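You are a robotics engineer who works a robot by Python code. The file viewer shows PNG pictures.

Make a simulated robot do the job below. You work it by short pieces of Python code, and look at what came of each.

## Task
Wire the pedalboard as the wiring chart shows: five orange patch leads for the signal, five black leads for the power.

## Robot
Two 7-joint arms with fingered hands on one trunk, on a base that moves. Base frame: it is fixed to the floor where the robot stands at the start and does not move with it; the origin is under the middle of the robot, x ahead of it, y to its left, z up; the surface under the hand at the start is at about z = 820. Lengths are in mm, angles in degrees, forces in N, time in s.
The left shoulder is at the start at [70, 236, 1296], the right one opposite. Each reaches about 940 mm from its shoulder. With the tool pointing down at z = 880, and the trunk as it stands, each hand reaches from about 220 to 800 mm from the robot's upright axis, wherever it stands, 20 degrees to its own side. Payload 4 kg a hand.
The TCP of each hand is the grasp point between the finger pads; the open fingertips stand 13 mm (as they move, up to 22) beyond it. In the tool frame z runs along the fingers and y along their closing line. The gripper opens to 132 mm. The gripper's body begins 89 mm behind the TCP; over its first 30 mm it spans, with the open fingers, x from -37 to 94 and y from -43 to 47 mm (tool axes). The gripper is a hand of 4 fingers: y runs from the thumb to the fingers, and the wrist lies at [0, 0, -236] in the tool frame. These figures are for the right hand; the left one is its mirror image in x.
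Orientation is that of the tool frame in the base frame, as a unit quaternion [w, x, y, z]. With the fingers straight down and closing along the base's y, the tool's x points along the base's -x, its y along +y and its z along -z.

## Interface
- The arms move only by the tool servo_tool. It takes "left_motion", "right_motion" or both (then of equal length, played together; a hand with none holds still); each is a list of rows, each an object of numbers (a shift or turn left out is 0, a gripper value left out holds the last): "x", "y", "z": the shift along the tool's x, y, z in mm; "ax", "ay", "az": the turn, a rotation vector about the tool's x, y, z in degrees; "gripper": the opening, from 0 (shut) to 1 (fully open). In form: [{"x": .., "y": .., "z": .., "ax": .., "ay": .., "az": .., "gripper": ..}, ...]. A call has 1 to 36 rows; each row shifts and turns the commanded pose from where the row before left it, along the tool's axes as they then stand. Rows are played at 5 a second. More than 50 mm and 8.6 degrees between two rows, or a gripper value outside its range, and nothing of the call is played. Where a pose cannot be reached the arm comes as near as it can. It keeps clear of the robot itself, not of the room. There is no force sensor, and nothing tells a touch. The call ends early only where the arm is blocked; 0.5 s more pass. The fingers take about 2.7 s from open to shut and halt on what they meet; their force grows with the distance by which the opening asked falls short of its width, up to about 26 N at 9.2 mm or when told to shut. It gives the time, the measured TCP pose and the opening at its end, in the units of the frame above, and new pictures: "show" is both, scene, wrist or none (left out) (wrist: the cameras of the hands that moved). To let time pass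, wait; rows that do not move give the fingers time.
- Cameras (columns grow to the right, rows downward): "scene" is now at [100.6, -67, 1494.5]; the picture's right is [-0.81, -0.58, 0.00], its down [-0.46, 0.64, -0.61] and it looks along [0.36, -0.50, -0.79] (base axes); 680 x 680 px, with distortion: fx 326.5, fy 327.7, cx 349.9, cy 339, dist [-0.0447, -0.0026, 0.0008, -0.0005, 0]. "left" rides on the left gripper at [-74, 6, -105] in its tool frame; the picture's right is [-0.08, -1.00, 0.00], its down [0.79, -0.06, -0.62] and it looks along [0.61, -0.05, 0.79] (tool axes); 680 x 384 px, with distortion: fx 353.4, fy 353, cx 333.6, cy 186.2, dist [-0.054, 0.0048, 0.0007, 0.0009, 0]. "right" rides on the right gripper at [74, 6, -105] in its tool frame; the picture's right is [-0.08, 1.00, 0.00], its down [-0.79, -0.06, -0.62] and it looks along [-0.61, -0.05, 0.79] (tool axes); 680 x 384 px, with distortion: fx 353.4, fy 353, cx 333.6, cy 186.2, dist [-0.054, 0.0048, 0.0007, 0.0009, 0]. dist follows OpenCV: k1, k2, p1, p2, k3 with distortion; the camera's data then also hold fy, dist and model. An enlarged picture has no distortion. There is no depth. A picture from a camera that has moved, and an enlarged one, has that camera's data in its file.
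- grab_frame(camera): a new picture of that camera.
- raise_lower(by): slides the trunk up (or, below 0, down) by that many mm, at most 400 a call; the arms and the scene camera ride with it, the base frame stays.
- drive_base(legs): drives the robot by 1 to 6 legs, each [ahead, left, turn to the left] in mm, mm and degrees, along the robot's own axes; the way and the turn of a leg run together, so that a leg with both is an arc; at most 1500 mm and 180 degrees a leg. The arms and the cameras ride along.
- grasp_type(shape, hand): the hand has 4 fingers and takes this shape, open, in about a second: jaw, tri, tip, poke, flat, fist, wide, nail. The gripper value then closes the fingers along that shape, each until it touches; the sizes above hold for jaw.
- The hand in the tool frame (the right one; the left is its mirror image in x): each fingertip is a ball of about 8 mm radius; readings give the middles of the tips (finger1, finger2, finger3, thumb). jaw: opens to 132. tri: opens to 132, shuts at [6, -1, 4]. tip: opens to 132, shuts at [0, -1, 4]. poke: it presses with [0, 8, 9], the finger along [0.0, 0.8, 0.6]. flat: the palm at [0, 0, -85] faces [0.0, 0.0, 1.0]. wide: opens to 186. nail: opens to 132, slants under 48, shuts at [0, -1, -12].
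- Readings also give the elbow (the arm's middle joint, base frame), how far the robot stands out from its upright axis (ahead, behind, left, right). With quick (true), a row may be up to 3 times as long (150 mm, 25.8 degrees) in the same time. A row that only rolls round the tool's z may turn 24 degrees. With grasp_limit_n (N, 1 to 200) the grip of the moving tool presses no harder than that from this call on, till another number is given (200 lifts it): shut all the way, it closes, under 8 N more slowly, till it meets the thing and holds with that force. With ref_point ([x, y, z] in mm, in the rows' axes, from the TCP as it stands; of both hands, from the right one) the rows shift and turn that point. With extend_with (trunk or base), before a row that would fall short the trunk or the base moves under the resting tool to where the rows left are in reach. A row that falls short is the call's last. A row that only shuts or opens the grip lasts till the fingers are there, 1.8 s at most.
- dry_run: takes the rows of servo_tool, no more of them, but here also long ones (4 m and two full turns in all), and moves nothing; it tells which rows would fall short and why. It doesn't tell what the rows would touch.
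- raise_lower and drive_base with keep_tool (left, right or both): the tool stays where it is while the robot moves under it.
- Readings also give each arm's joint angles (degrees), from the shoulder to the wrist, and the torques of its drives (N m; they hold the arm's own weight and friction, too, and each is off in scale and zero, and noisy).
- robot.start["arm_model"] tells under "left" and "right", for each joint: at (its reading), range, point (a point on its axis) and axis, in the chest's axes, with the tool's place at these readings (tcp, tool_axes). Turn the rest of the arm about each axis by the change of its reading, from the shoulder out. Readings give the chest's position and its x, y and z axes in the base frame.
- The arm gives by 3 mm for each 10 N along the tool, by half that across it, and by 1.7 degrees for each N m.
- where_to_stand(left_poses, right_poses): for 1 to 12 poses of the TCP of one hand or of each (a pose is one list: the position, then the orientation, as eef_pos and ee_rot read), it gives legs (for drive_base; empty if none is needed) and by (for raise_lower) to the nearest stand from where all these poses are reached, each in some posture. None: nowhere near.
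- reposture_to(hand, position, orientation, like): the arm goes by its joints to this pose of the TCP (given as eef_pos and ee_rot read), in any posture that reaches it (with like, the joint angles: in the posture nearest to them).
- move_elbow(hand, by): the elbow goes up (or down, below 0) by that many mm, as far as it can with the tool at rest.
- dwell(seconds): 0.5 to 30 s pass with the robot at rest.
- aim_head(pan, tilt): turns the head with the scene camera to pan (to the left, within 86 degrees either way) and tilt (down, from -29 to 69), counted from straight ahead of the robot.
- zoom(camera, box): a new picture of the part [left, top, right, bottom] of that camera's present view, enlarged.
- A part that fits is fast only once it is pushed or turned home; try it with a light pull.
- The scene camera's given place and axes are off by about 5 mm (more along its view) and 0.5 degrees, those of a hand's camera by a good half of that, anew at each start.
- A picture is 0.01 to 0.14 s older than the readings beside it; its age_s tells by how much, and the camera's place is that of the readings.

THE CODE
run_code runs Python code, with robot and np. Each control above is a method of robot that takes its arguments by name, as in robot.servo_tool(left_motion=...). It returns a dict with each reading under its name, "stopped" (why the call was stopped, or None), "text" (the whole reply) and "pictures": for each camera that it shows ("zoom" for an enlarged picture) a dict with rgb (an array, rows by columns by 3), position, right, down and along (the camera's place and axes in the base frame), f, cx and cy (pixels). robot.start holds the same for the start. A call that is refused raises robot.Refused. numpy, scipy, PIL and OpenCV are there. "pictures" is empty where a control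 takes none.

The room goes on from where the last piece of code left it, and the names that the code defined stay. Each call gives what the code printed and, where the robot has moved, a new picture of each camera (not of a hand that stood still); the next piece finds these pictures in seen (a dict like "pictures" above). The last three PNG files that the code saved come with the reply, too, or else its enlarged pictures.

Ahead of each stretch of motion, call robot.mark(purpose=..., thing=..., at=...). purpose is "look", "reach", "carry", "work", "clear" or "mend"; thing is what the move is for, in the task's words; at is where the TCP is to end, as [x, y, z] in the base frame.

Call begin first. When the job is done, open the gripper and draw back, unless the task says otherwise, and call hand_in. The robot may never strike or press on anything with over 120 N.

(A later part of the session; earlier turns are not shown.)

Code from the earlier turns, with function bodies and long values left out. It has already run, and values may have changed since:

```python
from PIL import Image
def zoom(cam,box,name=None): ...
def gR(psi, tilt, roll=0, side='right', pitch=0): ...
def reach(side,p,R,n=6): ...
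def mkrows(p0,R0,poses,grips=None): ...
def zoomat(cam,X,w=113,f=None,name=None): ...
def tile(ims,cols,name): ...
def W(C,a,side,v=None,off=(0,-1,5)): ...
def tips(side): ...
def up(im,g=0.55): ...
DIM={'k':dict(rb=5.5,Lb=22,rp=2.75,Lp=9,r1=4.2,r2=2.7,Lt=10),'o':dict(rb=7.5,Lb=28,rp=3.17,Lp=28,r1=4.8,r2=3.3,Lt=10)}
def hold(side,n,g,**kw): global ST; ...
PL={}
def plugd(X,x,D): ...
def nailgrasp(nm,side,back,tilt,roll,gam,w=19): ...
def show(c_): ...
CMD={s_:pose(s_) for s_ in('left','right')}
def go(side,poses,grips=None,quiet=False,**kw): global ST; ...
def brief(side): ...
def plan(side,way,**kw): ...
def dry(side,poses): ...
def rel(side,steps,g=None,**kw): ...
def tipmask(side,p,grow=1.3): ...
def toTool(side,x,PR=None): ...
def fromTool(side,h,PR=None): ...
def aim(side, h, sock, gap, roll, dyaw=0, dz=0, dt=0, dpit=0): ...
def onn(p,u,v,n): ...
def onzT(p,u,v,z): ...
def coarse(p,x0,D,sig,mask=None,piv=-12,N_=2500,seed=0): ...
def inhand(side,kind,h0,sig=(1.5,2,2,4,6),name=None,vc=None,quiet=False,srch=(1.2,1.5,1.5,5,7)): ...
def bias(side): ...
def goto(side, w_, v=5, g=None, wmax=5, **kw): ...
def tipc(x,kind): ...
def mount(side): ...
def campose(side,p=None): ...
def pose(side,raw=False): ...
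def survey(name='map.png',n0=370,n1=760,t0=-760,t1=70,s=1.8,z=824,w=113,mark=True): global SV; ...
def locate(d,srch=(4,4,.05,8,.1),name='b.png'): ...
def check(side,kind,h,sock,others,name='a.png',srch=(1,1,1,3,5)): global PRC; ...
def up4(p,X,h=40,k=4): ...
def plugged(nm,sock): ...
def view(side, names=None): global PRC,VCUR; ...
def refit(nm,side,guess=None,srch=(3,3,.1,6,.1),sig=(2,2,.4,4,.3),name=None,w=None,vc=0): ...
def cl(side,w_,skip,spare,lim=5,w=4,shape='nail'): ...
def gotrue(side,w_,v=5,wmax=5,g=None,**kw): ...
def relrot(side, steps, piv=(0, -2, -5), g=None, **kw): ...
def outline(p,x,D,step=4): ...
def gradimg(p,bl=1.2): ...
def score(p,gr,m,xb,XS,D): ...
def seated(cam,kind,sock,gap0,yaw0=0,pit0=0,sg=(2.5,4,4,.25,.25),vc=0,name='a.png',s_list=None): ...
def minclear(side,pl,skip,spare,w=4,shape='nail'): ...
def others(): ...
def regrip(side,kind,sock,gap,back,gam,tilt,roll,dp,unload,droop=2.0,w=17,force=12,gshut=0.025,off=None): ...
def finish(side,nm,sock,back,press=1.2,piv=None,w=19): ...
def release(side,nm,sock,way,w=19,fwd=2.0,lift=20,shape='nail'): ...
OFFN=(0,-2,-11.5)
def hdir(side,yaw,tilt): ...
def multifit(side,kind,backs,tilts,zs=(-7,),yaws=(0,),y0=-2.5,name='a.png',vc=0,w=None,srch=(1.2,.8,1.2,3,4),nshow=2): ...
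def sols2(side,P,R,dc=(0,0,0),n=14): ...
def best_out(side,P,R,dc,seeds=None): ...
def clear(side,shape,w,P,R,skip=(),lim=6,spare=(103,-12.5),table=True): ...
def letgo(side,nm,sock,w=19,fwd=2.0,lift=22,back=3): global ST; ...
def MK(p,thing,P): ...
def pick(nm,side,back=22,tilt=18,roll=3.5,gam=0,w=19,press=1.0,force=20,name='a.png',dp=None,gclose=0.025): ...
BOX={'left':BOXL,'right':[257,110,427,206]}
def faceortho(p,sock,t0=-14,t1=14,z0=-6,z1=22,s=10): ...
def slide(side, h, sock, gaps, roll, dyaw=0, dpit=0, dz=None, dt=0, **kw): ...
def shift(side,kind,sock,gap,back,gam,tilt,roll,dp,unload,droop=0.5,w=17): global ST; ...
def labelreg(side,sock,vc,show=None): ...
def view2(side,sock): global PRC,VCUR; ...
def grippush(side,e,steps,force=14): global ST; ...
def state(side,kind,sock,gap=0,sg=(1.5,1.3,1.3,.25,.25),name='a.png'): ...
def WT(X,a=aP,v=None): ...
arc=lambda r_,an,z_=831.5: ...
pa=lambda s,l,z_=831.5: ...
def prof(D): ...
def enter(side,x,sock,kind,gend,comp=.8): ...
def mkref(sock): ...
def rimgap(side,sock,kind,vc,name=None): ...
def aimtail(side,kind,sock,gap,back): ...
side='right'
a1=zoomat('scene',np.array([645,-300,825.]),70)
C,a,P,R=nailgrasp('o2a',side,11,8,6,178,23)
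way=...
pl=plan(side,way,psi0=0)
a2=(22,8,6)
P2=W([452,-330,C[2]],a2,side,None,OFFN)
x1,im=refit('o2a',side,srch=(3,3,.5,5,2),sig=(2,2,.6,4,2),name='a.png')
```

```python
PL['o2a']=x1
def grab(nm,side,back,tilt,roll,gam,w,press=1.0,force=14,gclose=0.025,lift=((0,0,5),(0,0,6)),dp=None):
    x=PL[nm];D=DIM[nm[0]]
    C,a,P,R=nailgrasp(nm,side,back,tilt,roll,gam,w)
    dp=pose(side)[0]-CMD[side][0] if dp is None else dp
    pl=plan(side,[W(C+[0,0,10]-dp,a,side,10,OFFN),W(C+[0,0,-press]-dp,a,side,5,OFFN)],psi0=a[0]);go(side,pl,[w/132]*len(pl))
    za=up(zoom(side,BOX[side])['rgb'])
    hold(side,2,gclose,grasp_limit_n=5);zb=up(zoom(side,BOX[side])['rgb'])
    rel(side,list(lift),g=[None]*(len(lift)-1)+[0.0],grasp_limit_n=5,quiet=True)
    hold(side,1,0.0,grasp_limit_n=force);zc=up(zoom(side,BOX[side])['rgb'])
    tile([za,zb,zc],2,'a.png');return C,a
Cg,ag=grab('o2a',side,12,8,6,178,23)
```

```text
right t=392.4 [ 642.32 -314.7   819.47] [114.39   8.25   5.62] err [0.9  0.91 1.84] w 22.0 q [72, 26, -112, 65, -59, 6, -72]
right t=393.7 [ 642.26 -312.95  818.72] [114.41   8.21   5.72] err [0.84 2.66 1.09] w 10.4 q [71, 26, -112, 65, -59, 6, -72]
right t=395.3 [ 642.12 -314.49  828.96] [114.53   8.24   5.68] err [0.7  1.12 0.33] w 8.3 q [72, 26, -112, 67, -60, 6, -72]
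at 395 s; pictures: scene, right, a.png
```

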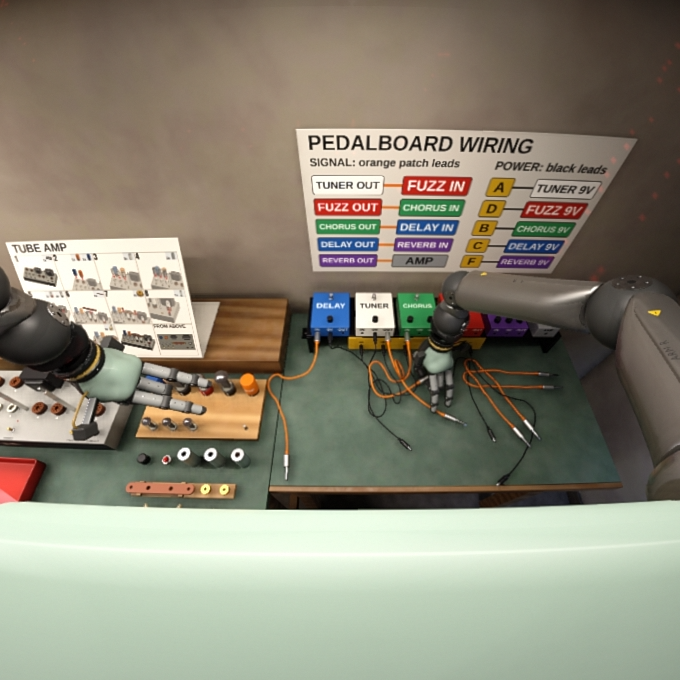

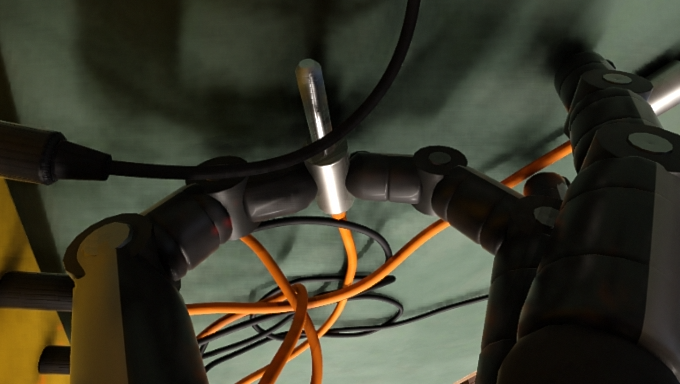

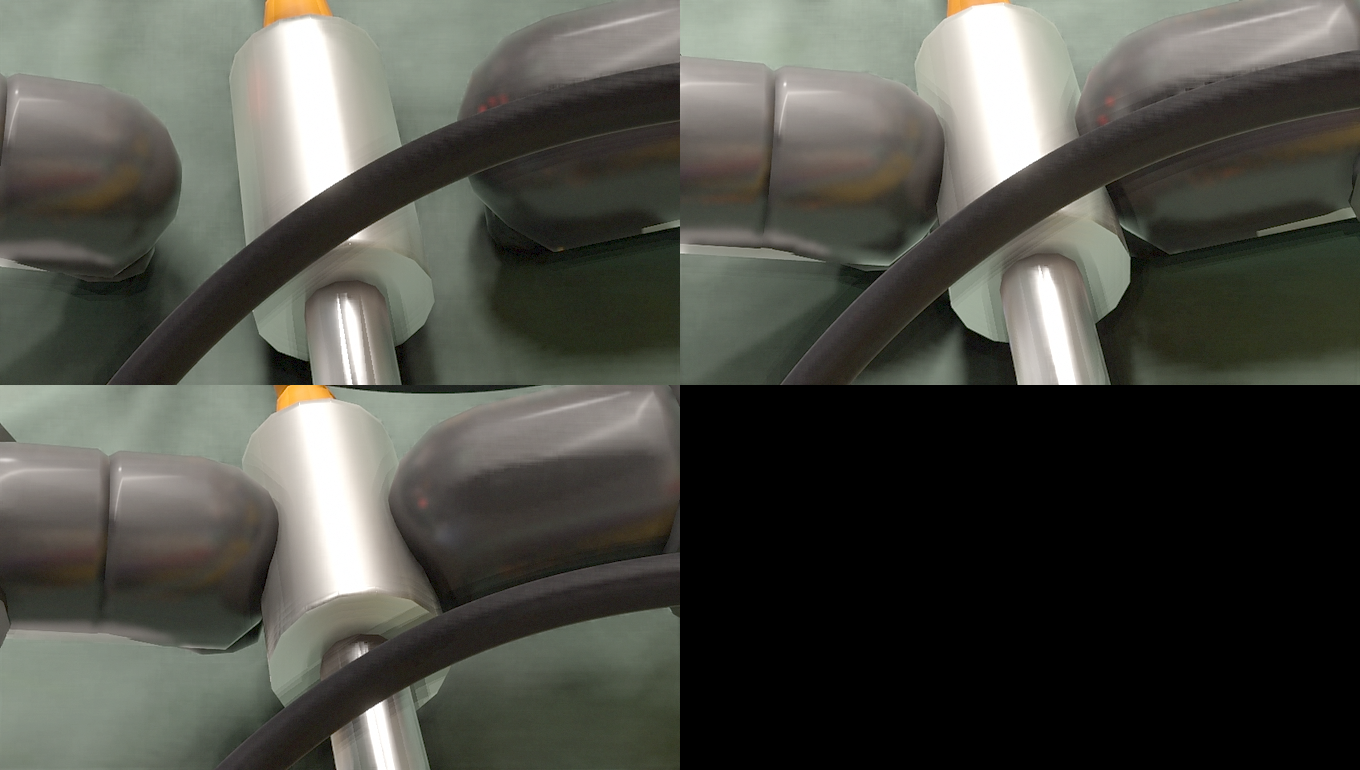

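```python
way=[W([622,-326,847],(112,8,6),side,12,OFFN),W([570,-352,868],(90,8,6),side,22,OFFN),W([490,-346,860],(48,8,6),side,22,OFFN),W([455,-333,840],(26,8,6),side,14,OFFN),W([451,-331,831.5],(24,8,6),side,5,OFFN)]
pl=plan(side,way,psi0=114);print(len(pl),minclear(side,pl,('o2a',),(103,-12.5),w=12));d=dry(side,pl);print(d)
MK('carry','free end of the orange lead, out from under the sockets',way[-1][0])
if 'every row' in str(d): go(side,pl)
survey('map.png',mark=False)
```

```text
17 [11.9, 11.8, 17.9, 28.0, 30, 28.0, 28.5, 23.5, 22.7, 21.5, 24.1, 28.3, 22.5, 15.3, 8.8, 4.6, 2.3]
every row is in reach
right t=399.2 [ 453.15 -325.55  824.82] [23.88  8.12  6.44] err [1.98 1.89 4.43] w 7.3 q [53, 57, -102, 115, -43, -33, 19]
at 399 s; pictures: scene, right, map.png
```

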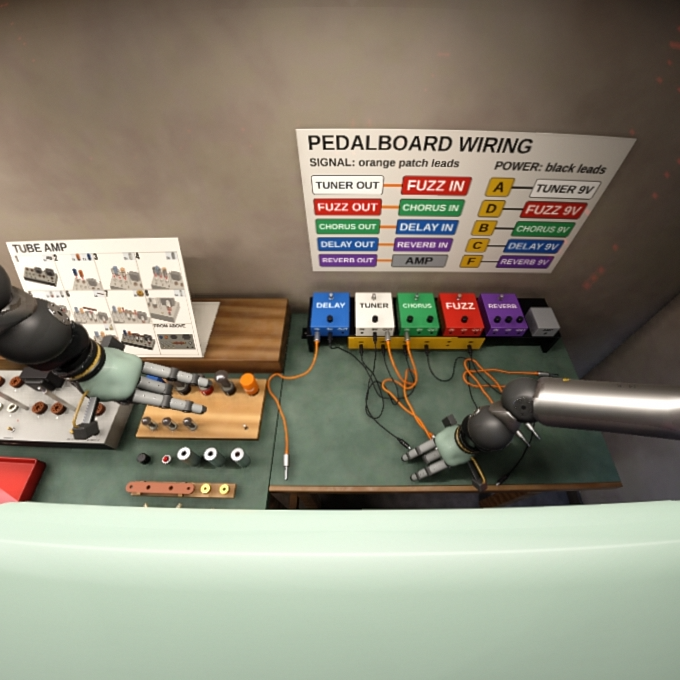

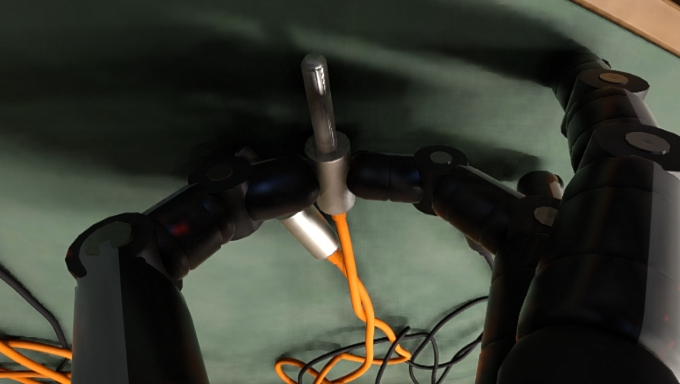

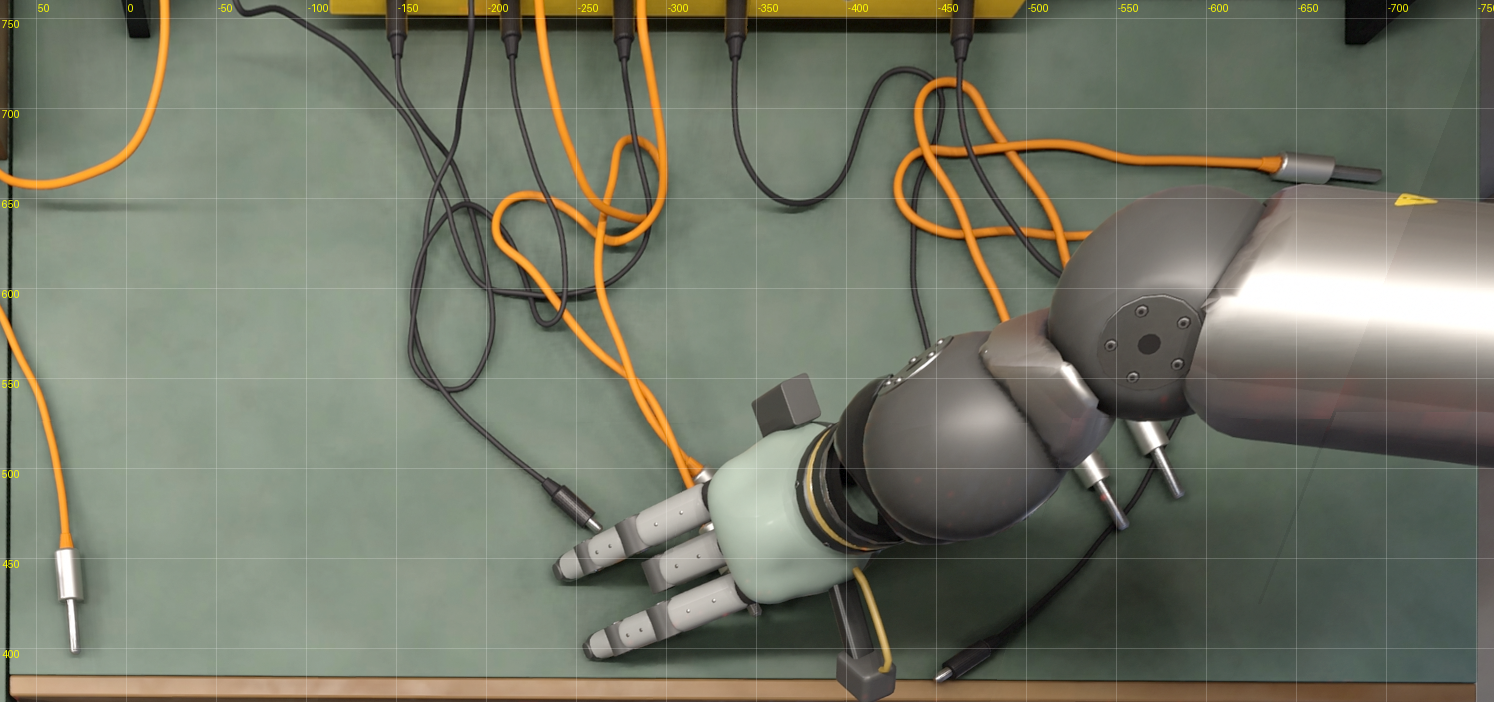

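```python
a1=zoomat('scene',np.array([530,-290,825.]),50);a2=zoomat('scene',np.array([630,-255,835.]),60)
Image.fromarray(np.hstack([up(a1['rgb'],.7)[::-1,::-1],up(a2['rgb'],.7)[::-1,::-1]])).save('a.png')
Image.fromarray(up(zoom('right',[190,150,500,384])['rgb'])[::-1,::-1]).save('b.png')
```

```text
at 399 s; pictures: a.png, b.png
```

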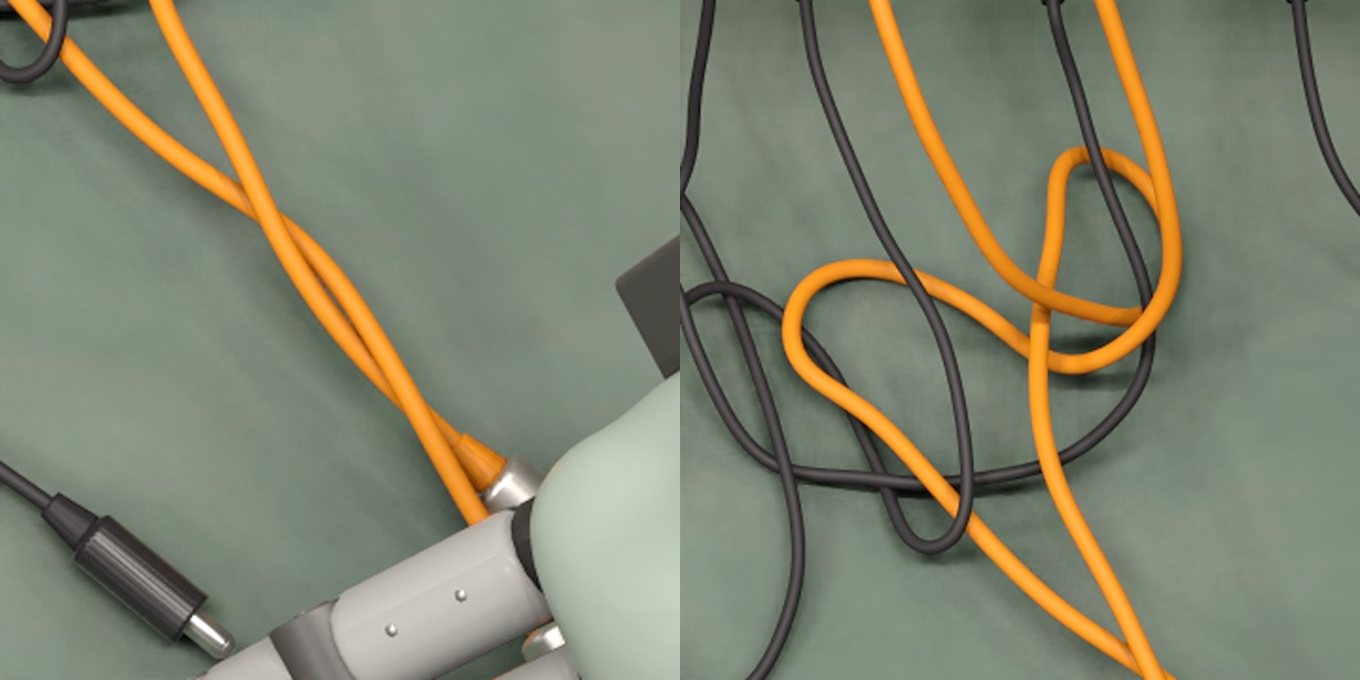

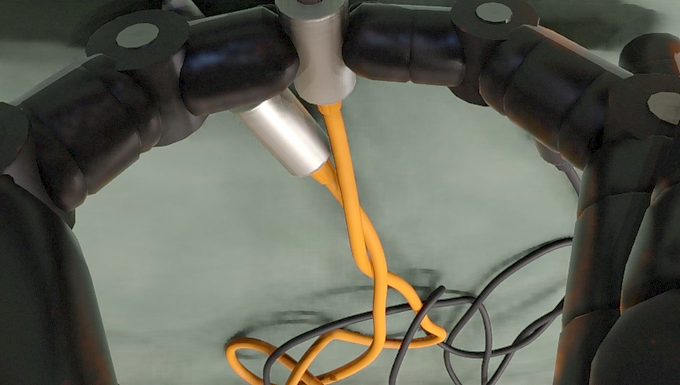

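```python
x1,im=refit('o3a',side,guess=(478,-338,-128),srch=(6,6,.2,10,.5),sig=(3,3,.4,5,.5),name='a.png');PL['o3a']=x1
way=[W([456,-335,852],(26,8,6),side,8,OFFN),W([490,-368,858],(42,8,6),side,16,OFFN),W([530,-383,843],(60,8,6),side,14,OFFN),W([535,-383,833],(62,8,6),side,5,OFFN)]
pl=plan(side,way,psi0=24);print(len(pl),minclear(side,pl,('o2a',),(103,-12.5),w=12));print(show(cl(side,way[-1],('o2a',),(103,-12.5),lim=15,w=23)));print(dry(side,pl))
```

```text
o3a [ 479.26 -333.73  827.41 -135.52   -0.3 ] moved [ 1.26  4.27  0.41 -7.52 -0.3 ] (107, 0.5) 0.34
13 [-3.6, 3.9, 10.2, 15.6, 20.2, 21.6, 26.6, 25.6, 21.0, 14.5, 10.3, 6.1, 3.8]
{'ftip/mat': 7.0, 'fdist/mat': 11.5, 'rear/mat': 14.0, 'fmid/mat': 14.5}
every row is in reach
at 399 s; pictures: scene, a.png
```

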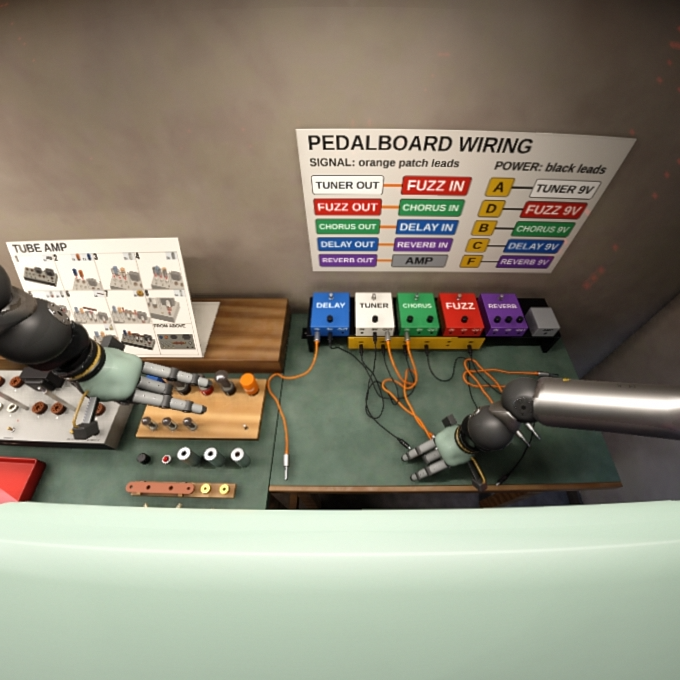

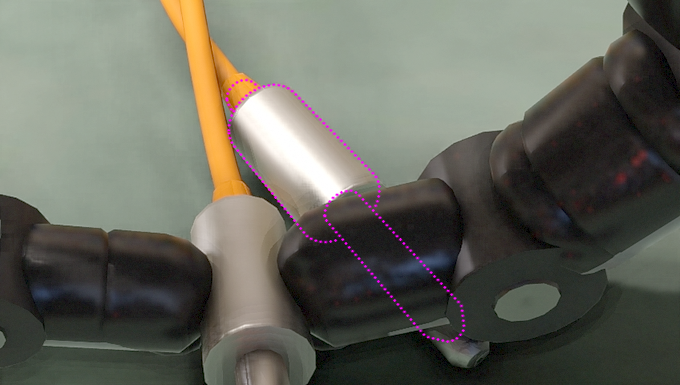

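```python
MK('mend','free end of the orange lead, beside the other plug',way[-1][0])
pl=plan(side,way[:2]+[W([532,-383,845],(61,8,6),side,14,OFFN)],psi0=24);go(side,pl)
survey('map.png',n0=400,n1=720,t0=-560,t1=-120,s=2.4,mark=False)
```

```text
right t=402.1 [ 530.16 -378.26  835.52] [60.94  8.59  6.03] err [0.16 1.8  1.64] w 7.3 q [62, 56, -102, 100, -51, -13, -22]
at 402 s; pictures: scene, right, map.png
```

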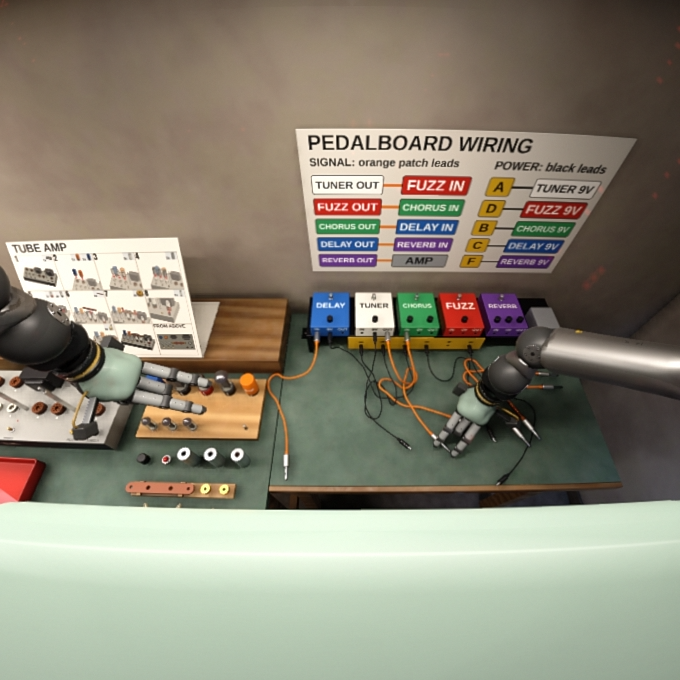

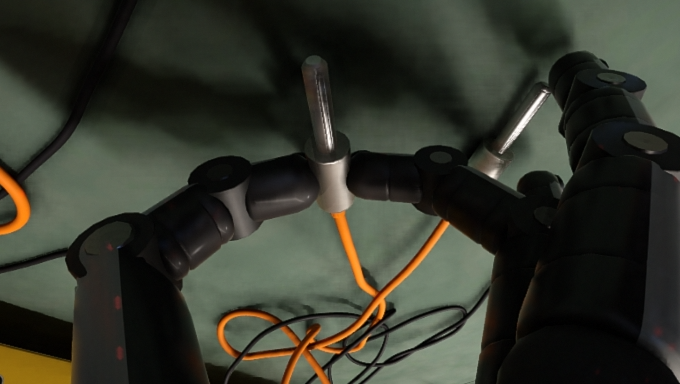

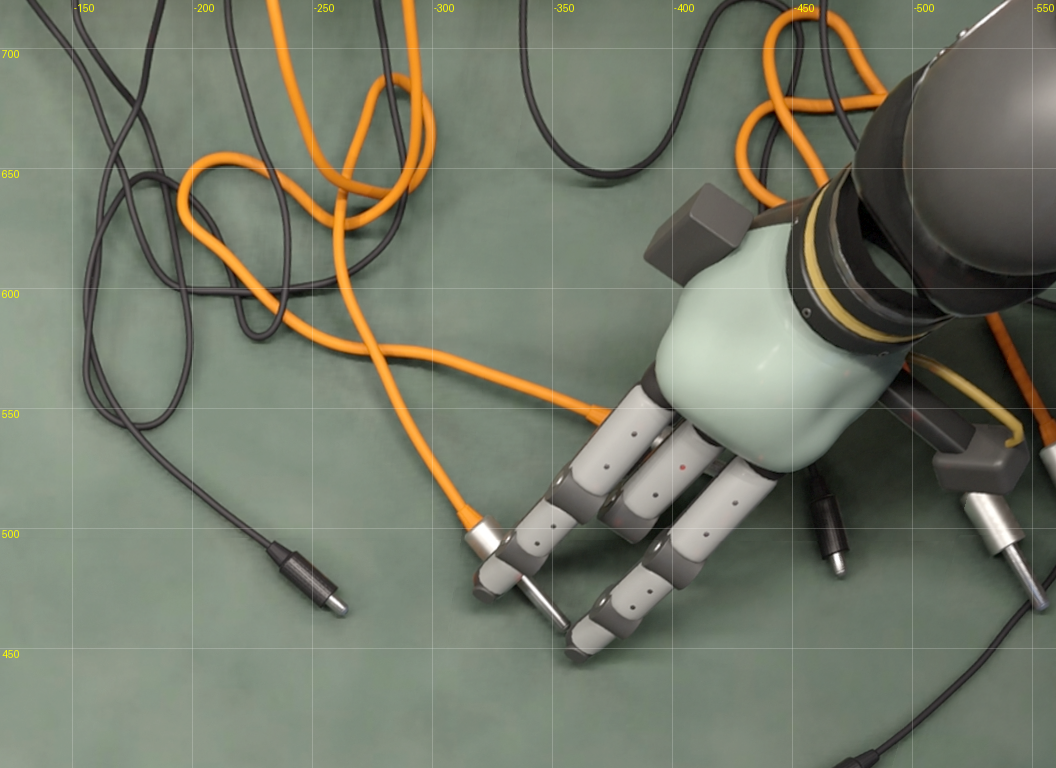

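```python
pl=plan(side,[W([533,-383,835],(61,8,6),side,7,OFFN),W([533,-383,830.3],(61,8,6),side,4,OFFN)],psi0=61);go(side,pl)
MK('clear','free end of the orange lead',CMD[side][0]+[0,0,25])
hold(side,1,22/132)
print([ (j['range']) for j in robot.start['arm_model']['right']['joints']] if 'joints' in robot.start['arm_model']['right'] else robot.start['arm_model']['right'])
PL['o2a']=np.array([527,-393,827,-119,0.]);PL['o3a']=np.array([481,-336,827,-139,0.])
for gam in (20,25,30):
  for tilt,roll in ((15,4.5),(10,6)):
    C,a,P,R=nailgrasp('k3b',side,15,tilt,roll,gam,21);print(gam,tilt,a[0],show(clear(side,'nail',21,P,R,lim=10)),best_out(side,P,R,(0,0,0)))
Image.fromarray(up(zoom(side,BOX[side])['rgb'])).save('a.png')
```

```text
right t=403.1 [ 532.   -378.9   822.26] [60.78  8.46  6.66] err [1.   1.16 3.07] w 7.3 q [61, 54, -102, 97, -50, -11, -23]
right t=404.7 [ 530.94 -379.83  820.65] [60.79  8.55  5.93] err [-0.06  0.23  1.47] w 23.2 q [61, 54, -102, 98, -49, -12, -23]
{'at': [-6.08, 125.5, 3.81, 100.59, -78.94, 33.85, 17.19], 'range': [[-66.0, 170.0], [-23.0, 147.0], [-147.0, 147.0], [2.0, 144.0], [-84.0, 84.0], [-115.0, 115.0], [-172.0, 172.0]], 'point': [[66.1, -159.9, 0.8], [66.1, -233.1, 0.9], [72.3, -317.9, 61.3], [118.2, -514.3, 200.5], [397.6, -486.8, 174.8], [410.8, -528.7, 109.8], [411.1, -528.8, 54.8]], 'axis': [[0.0, -1.0, 0.0018], [-0.9947, 0.0002, 0.103], [0.0598, -0.813, 0.5791], [0.0177, 0.5809, 0.8137], [0.2422, -0.7921, 0.5603], [0.9554, 0.2952, 0.0043], [0.0053, -0.0024, -1.0]], 'slides': [False, False, False, False, False, False, False], 'tcp': [412.1, -529.2, -126.6], 'tool_axes': [[-1.0, 0.0005, -0.0053], [0.0005, 1.0, -0.0024], [0.0053, -0.0024, -1.0]]}
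20 15 -115.53525807027034 {'ftip/mat': 3.9, 'ttip/k3b': 4.0, 'rear/mat': 6.0, 'ftip/k3b': 6.2, 'fdist/mat': 8.1} (np.float64(11.927707427449036), array([  79.77,    6.09, -135.07,   96.45,  -60.58,  -12.2 , -151.83]))
20 10 -115.53525807027034 {'ttip/k3b': 4.0, 'ftip/mat': 4.9, 'ftip/k3b': 6.5, 'fdist/mat': 9.4} (np.float64(12.356373602639707), array([  79.8 ,    9.87, -134.64,  100.92,  -57.59,  -18.93, -152.33]))
25 15 -110.53525807027034 {'ttip/k3b': 3.4, 'ftip/mat': 3.9, 'ftip/k3b': 5.6, 'rear/mat': 6.0, 'fdist/mat': 8.1} (np.float64(10.721531842681514), array([  80.32,    5.18, -136.28,   97.31,  -59.86,  -13.3 , -155.16]))
25 10 -110.53525807027034 {'ttip/k3b': 3.4, 'ftip/mat': 4.9, 'ftip/k3b': 5.9, 'fdist/mat': 9.4} (np.float64(11.191215284031529), array([  80.37,    9.21, -135.81,  101.65,  -56.63,  -19.83, -156.19]))
30 15 -105.53525807027034 {'ttip/k3b': 2.7, 'ftip/mat': 3.9, 'ftip/k3b': 4.9, 'rear/mat': 6.0, 'fdist/mat': 8.1} (np.float64(9.507981309524297), array([  80.88,    4.3 , -137.49,   98.21,  -59.05,  -14.46, -158.52]))
30 10 -105.53525807027034 {'ttip/k3b': 2.7, 'ftip/mat': 4.9, 'ftip/k3b': 5.2, 'fdist/mat': 9.4} (np.float64(10.01558858953652), array([  80.95,    8.59, -136.98,  102.4 ,  -55.58,  -20.76, -160.11]))
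at 405 s; pictures: scene, right, a.png
```

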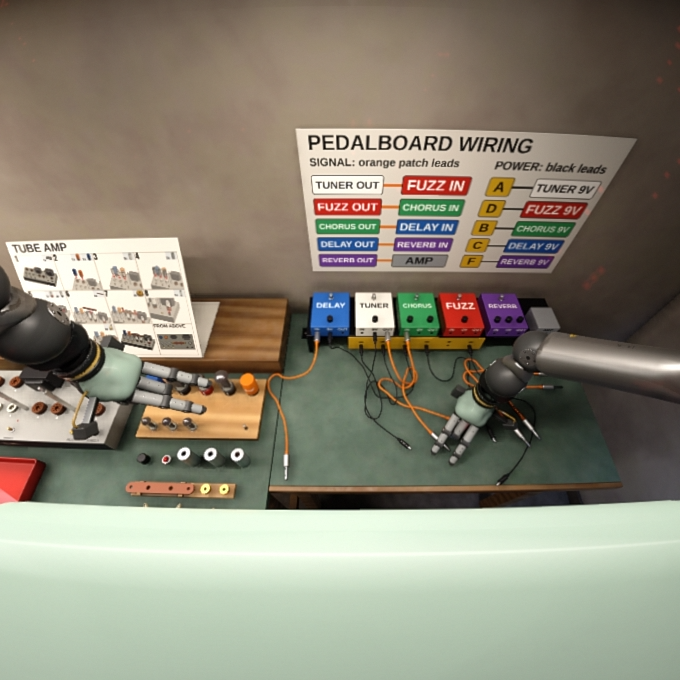

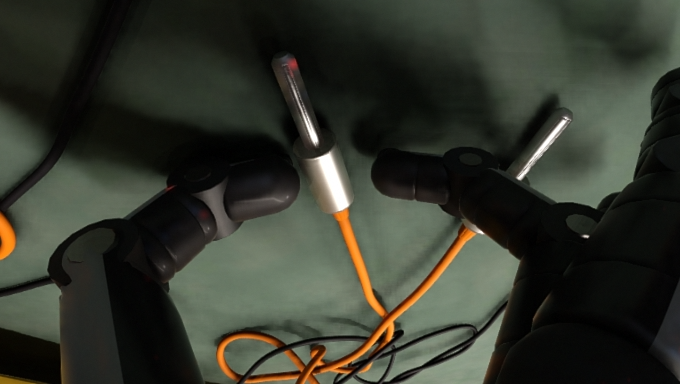

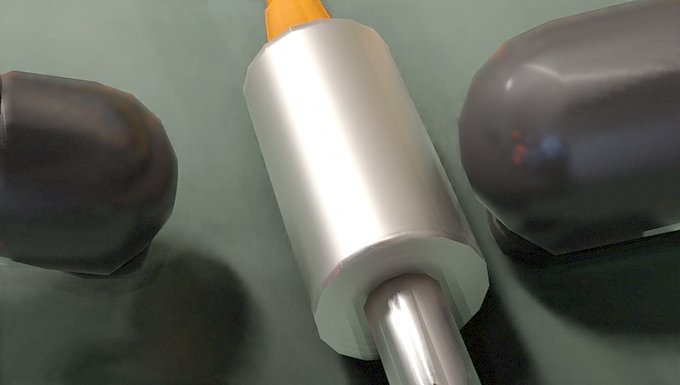

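```python
x1,_=refit('o2a',side,guess=(528,-392,-112),srch=(3,3,.1,6,.1));PL['o2a']=x1
C,a,P,R=nailgrasp('k3b',side,15,15,4.5,-10,20);a=(a[0]+360,a[1],a[2]);print(a,show(clear(side,'nail',20,P,R,lim=10)))
way=[W([532,-382,852],(62,8,6),side,10,OFFN),W([510,-320,885],(135,12,5),side,25,OFFN),W(C+[-2,0,36],a,side,14,OFFN)]
pl=plan(side,way,psi0=61);print(len(pl),minclear(side,pl,(),(103,-12.5),w=22));d=dry(side,pl);print(d)
if 'every row' in str(d):
    MK('reach','free plug of the black lead from B',P);go(side,pl,[None]*3+[20/132]*(len(pl)-3))
    x1,im=refit('k3b',side,name='a.png')
```

```text
o2a [ 530.03 -395.04  826.75 -109.4    -0.31] moved [ 2.03 -3.04 -0.25  2.6  -0.31] (209, 0.33) 0.63
(np.float64(214.46474192972966), 15, 4.5) {'ftip/mat': 3.8, 'ttip/k3b': 4.2, 'rear/mat': 6.0, 'ftip/k3b': 6.5, 'fdist/mat': 8.0}
23 [3.5, 8.5, 17.3, 23.2, 27.0, 30, 30, 30, 30, 30, 30, 30, 30, 30, 30, 30, 30, 30, 30, 30, 30, 30, 30]
every row is in reach
right t=409.8 [ 477.85 -249.66  857.24] [-145.61   14.9     4.4 ] err [-0.07  0.73  1.67] w 21.1 q [78, 16, -123, 99, -69, -8, -130]
k3b [ 468.55 -257.5   826.07 -131.02    0.29] moved [-1.5  -0.65  0.44  4.51  0.28] (247, 0.52) 0.56
at 410 s; pictures: scene, right, a.png
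```

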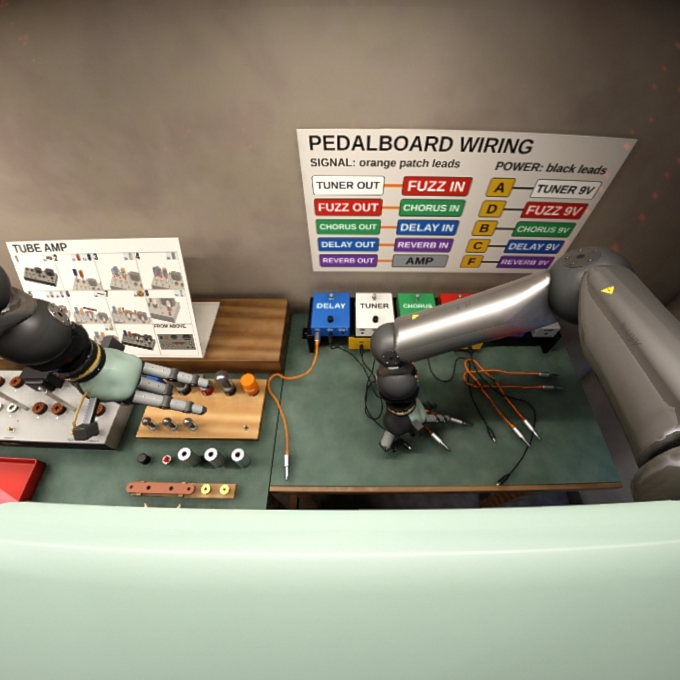

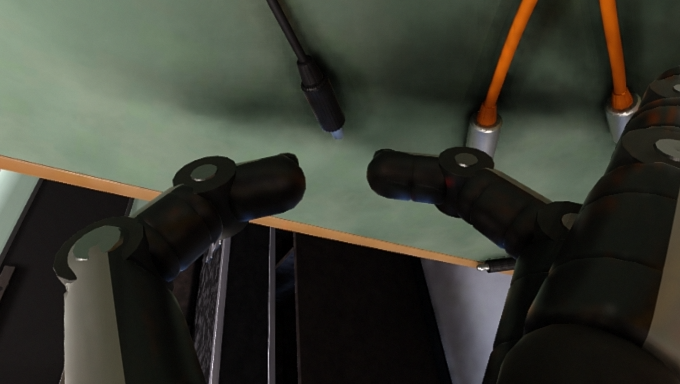

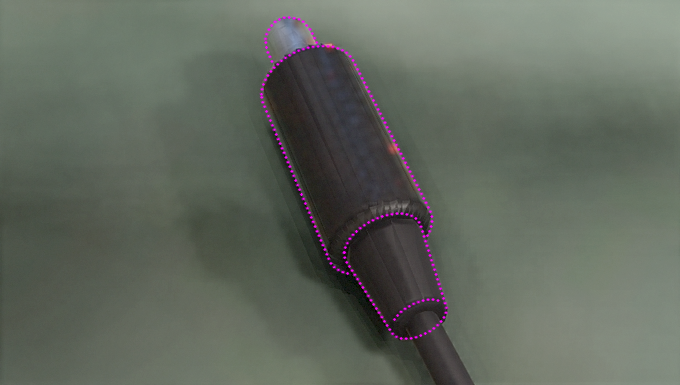

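```python
PL['k3b']=x1;PL['k3b'][2]=825.7
d_=hdir(side,4,13);hs=(np.array([0,-2,-7.])+16.5*d_,d_)
w_=aim(side,hs,'chorus_9v',0,30);print(w_,cl(side,w_,('k3b',),(103,-12.5),lim=8,w=8))
h=pick('k3b',side,back=16.5,tilt=15,roll=4.5,gam=-11,w=20,force=16)
```

```text
(array([ 722.16, -292.84,  915.94]), np.float64(-4.927762605545715), np.float64(10.68621598111131), 30) {'fmid/pedals': 7.2}
right t=411.4 [ 478.61 -247.56  818.99] [-142.1    14.75    4.35] err [-0.25  2.31  2.  ] w 21.2 q [75, 13, -125, 92, -66, -10, -135]
right t=413.1 [ 480.03 -248.41  819.73] [-142.27   14.66    4.95] err [1.17 1.46 2.75] w 6.5 q [75, 13, -126, 92, -66, -10, -135]
right t=414.9 [ 479.74 -247.56  834.68] [-142.2    14.86    4.47] err [ 0.88  2.31 -0.3 ] w 2.7 q [76, 14, -124, 95, -67, -9, -134]
0.375 back 16.5 axis at pinch [-2.6  -3.44] yaw/tilt 0.9 14.2
0.374 back 15.1 axis at pinch [-2.36 -5.  ] yaw/tilt 0.9 15.2
0.372 back 15.8 axis at pinch [-2.49 -4.37] yaw/tilt 0.6 15.0
0.370 back 15.6 axis at pinch [-2.46 -4.61] yaw/tilt 0.6 15.3
0.368 back 15.0 axis at pinch [-2.45 -5.04] yaw/tilt 0.5 15.2
in hand [-15.81  -2.29   0.44] yaw/tilt 1.0 11.3 world [ 466.   -254.97  838.12 -141.5     3.64] (290, 0.59) score 0.44
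at 415 s; pictures: scene, right, a.png
```

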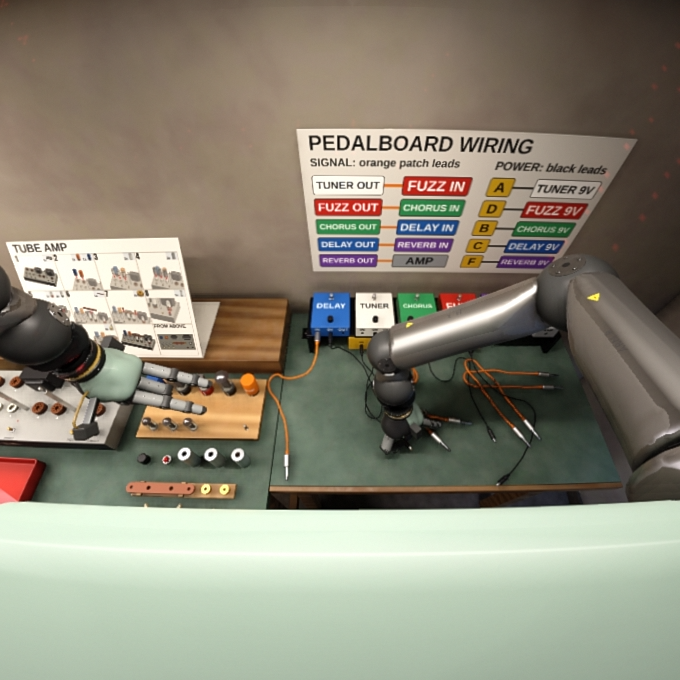

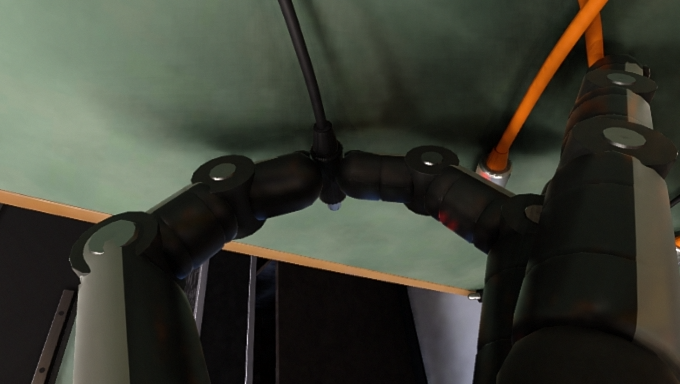

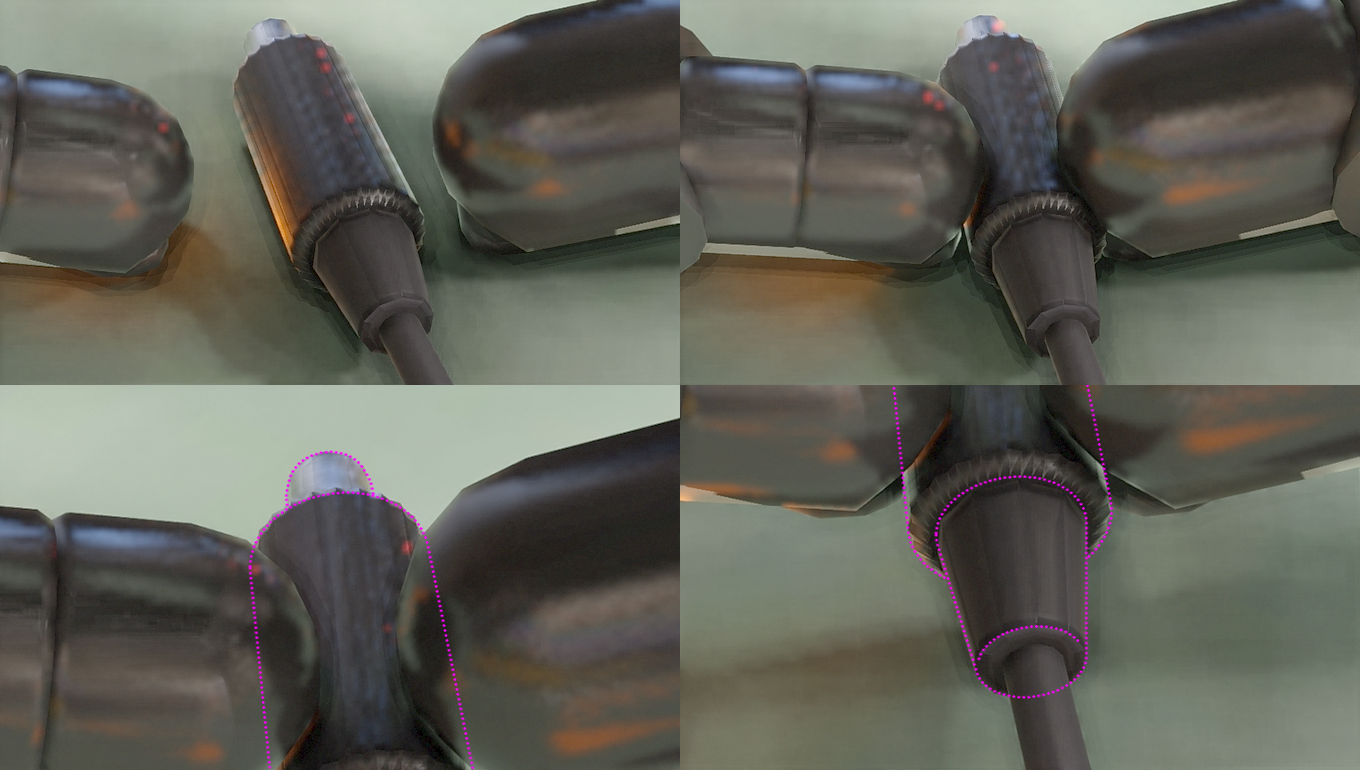

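```python
prev=np.array(Image.open('a.png'))[:385,680:]
now=up(zoom(side,BOX[side])['rgb'])
Image.fromarray(np.hstack([prev[:now.shape[0]],now[:385]])).save('b.png')
print(tips(side))
h2,x2,im=inhand(side,'k',(np.array([0,-2.4,-6.5])+14*hdir(side,1,15),hdir(side,1,15)),sig=(2,1,2.5,3,4),srch=(1,.5,1,2,3))
```

```text
[[ 551.9  -302.87  835.09]
 [ 486.72 -251.51  846.57]
 [ 514.83 -330.13  847.66]
 [ 473.12 -233.9   845.03]]
in hand [-15.65  -2.27   0.26] yaw/tilt 1.0 11.4 world [ 466.16 -254.86  838.25 -141.52    3.52] (290, 0.62) score 0.40
at 415 s; pictures: b.png
```

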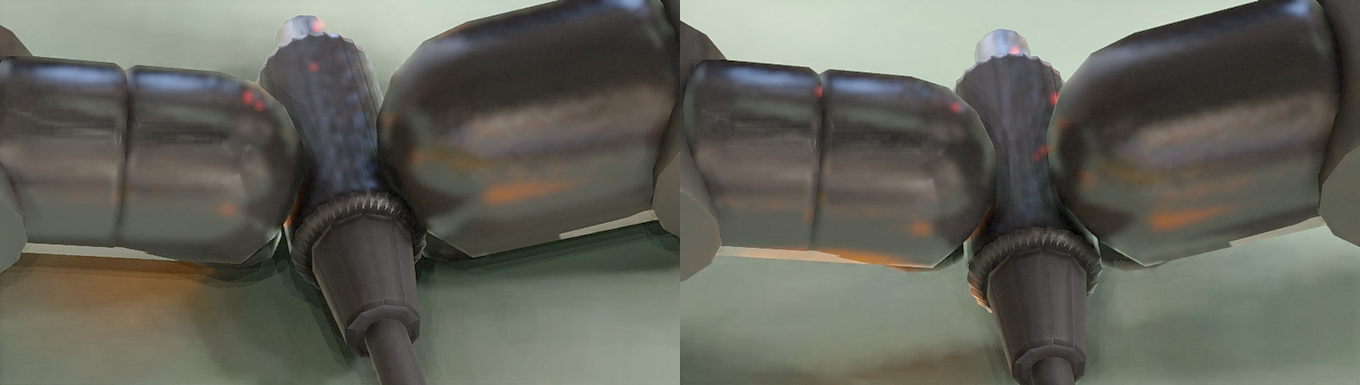

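```python
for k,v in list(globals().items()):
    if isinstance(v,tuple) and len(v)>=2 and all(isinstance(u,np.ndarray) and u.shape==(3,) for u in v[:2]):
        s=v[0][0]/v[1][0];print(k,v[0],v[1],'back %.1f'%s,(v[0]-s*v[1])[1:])
import linecache
ks=[k for k in linecache.cache if not k.startswith('/')];print(len(ks),ks[-3:])
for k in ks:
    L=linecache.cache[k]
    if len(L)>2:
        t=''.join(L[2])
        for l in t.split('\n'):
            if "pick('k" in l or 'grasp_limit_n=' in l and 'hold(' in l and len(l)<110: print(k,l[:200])
```

```text
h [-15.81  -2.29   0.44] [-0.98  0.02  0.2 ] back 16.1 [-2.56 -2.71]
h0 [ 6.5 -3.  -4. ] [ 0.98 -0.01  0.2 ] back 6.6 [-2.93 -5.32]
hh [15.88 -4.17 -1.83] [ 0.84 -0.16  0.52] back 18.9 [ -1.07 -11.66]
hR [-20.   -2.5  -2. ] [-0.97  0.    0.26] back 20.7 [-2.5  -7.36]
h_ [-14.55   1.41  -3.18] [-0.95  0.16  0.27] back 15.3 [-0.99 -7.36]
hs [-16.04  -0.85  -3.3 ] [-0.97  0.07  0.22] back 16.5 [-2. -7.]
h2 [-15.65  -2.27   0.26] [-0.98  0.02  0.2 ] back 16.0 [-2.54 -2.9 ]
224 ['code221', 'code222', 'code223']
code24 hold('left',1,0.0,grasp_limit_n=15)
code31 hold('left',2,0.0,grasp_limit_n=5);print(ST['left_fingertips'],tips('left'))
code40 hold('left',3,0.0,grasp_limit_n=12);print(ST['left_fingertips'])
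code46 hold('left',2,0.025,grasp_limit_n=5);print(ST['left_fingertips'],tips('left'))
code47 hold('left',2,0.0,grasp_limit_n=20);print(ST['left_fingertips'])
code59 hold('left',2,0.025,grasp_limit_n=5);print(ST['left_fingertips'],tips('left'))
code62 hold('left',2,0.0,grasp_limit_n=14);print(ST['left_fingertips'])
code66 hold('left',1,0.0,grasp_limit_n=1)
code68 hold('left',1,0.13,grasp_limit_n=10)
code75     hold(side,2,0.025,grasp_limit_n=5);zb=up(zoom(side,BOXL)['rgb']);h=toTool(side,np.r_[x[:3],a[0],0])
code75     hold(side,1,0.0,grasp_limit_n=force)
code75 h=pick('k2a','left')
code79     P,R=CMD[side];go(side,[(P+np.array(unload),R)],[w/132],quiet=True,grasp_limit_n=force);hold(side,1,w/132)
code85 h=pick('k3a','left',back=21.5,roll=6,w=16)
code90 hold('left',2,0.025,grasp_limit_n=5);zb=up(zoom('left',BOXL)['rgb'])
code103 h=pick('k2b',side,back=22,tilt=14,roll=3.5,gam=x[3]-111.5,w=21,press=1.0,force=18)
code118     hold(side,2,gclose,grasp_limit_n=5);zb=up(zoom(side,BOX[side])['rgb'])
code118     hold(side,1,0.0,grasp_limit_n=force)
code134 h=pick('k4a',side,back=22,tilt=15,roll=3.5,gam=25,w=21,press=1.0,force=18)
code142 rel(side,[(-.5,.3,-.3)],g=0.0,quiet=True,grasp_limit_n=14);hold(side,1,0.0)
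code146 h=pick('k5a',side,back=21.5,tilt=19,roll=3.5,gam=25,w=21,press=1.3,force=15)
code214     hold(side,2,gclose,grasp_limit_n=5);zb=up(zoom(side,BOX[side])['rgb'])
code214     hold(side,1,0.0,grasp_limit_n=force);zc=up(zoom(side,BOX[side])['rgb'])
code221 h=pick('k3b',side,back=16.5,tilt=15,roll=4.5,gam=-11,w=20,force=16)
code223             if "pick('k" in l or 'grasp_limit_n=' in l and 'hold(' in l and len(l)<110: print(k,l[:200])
at 415 s; pictures: none, as the robot has not moved
```

```python
C,a,P,R=nailgrasp('k3b',side,21.5,15,3.5,-11,20)
MK('mend','free plug of the black lead from B',P)
P0,R0=CMD[side]
rows=mkrows(P0,R0,[(P0-[0,0,7],R0),(P0-[0,0,12.5],R0)])+[dict(gripper=20/132)]
ST=robot.servo_tool(right_motion=rows);CMD[side]=(P0-[0,0,12.5],R0);brief(side)
x1,im=refit('k3b',side,guess=(467,-256,-136),srch=(2,2,.1,6,.1),name='a.png')
```

```text
right t=416.6 [ 479.8  -248.25  823.11] [-142.17   14.88    4.48] err [0.94 1.62 0.63] w 20.8 q [75, 13, -125, 93, -66, -10, -135]
k3b [ 466.62 -256.43  825.26 -134.66    0.12] moved [-0.38 -0.43 -0.36  1.34  0.12] (230, 0.52) 0.64
at 417 s; pictures: scene, right, a.png
```

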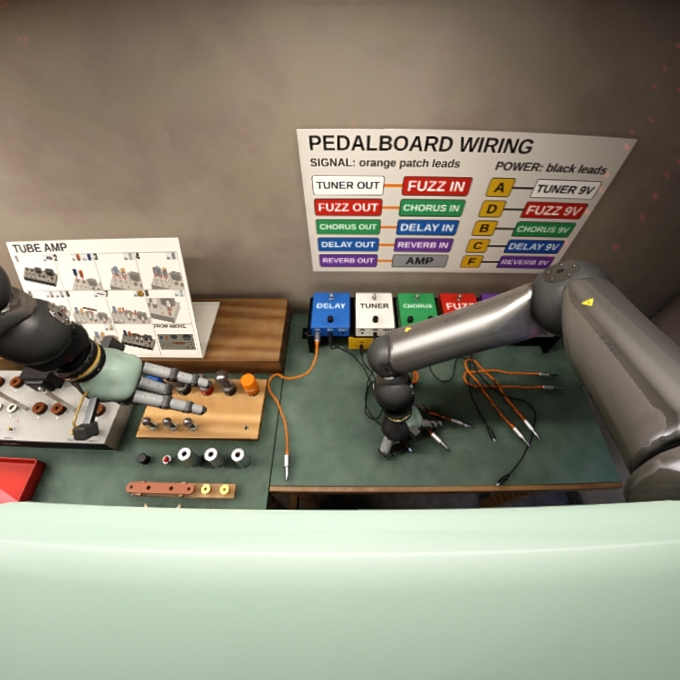

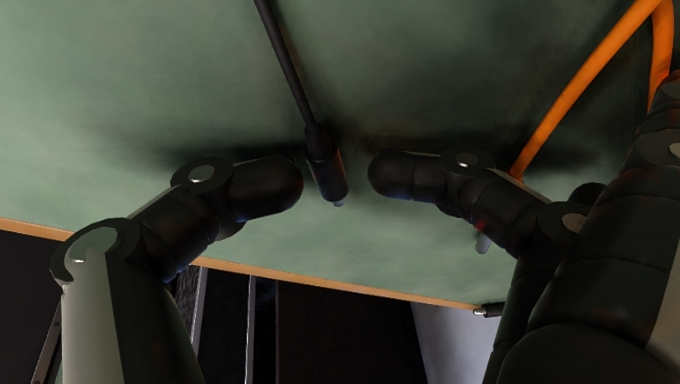

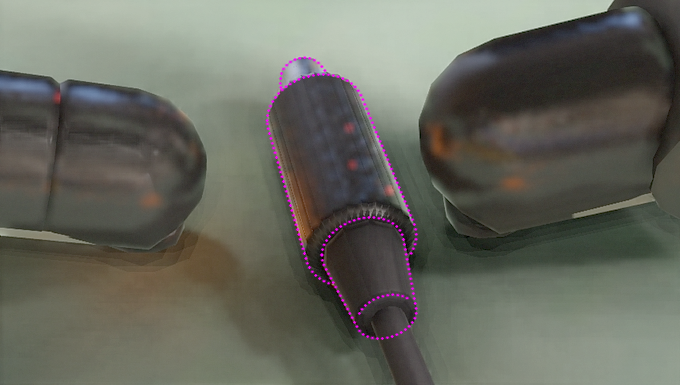

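```python
PL['k3b']=x1;PL['k3b'][2]=825.6
def pick(nm,side,back=22,tilt=18,roll=3.5,gam=0,w=19,press=1.0,force=15,name='a.png',dp=None,gclose=0.025,direct=False):
    x=PL[nm];D=DIM[nm[0]]
    C,a,P,R=nailgrasp(nm,side,back,tilt,roll,gam,w);C[2]+=x[2]-820-D['rb']
    dp=pose(side)[0]-CMD[side][0] if dp is None else dp
    way=[W(C+[0,0,10]-dp,a,side,10,OFFN),W(C+[0,0,-press]-dp,a,side,5,OFFN)]
    pl=plan(side,way[1:] if direct else way,psi0=a[0]);go(side,pl,[w/132]*len(pl))
    hold(side,2,gclose,grasp_limit_n=5);za=up(zoom(side,BOX[side])['rgb'])
    rel(side,[(0,0,5),(0,0,7),(0,0,6)],g=[None,None,0.0],grasp_limit_n=5,quiet=True)
    hold(side,1,0.0,grasp_limit_n=force);zb=up(zoom(side,BOX[side])['rgb'])
    yw=-gam*.3
    h=multifit(side,nm[0],(back-1,back+2),(tilt-6,tilt),(-7.5,),(0,yw) if abs(gam)>8 else (0,),name=None,srch=(1.5,1,1.2,3,4))
    h,x,im=inhand(side,nm[0],h,sig=(1.5,1,1.5,3,4),srch=(.5,.3,.5,1,2))
    Image.fromarray(np.vstack([np.hstack([za,zb]),im])).save(name);return h
h=pick('k3b',side,back=22,tilt=15,roll=3.5,gam=-7,w=20,press=1.5,force=15,direct=True,dp=np.array([0.9,1.6,1.2]))
```

```text
right t=417.4 [ 480.75 -246.22  818.86] [-141.7    14.79    3.5 ] err [0.24 0.11 2.38] w 21.0 q [75, 13, -125, 92, -65, -9, -137]
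right t=419.1 [ 480.81 -245.5   820.13] [-141.83   14.72    3.71] err [0.29 0.82 3.65] w 6.3 q [75, 13, -125, 92, -65, -9, -136]
right t=420.9 [ 480.59 -245.04  835.02] [-141.63   14.82    3.31] err [0.08 1.29 0.53] w 2.5 q [76, 14, -124, 95, -67, -9, -135]
0.368 back 18.4 axis at pinch [-2.1  -5.06] yaw/tilt 0.8 11.5
0.350 back 17.9 axis at pinch [-1.88 -5.82] yaw/tilt 0.4 12.9
0.293 back 20.7 axis at pinch [-2.08 -4.16] yaw/tilt 0.5 14.2
0.163 back 21.2 axis at pinch [-1.89 -6.3 ] yaw/tilt -0.1 18.2
in hand [-20.32  -1.96   1.42] yaw/tilt 1.0 9.9 world [ 463.56 -255.75  838.73 -140.92    4.96] (243, 0.53) score 0.35
at 421 s; pictures: scene, right, a.png
```

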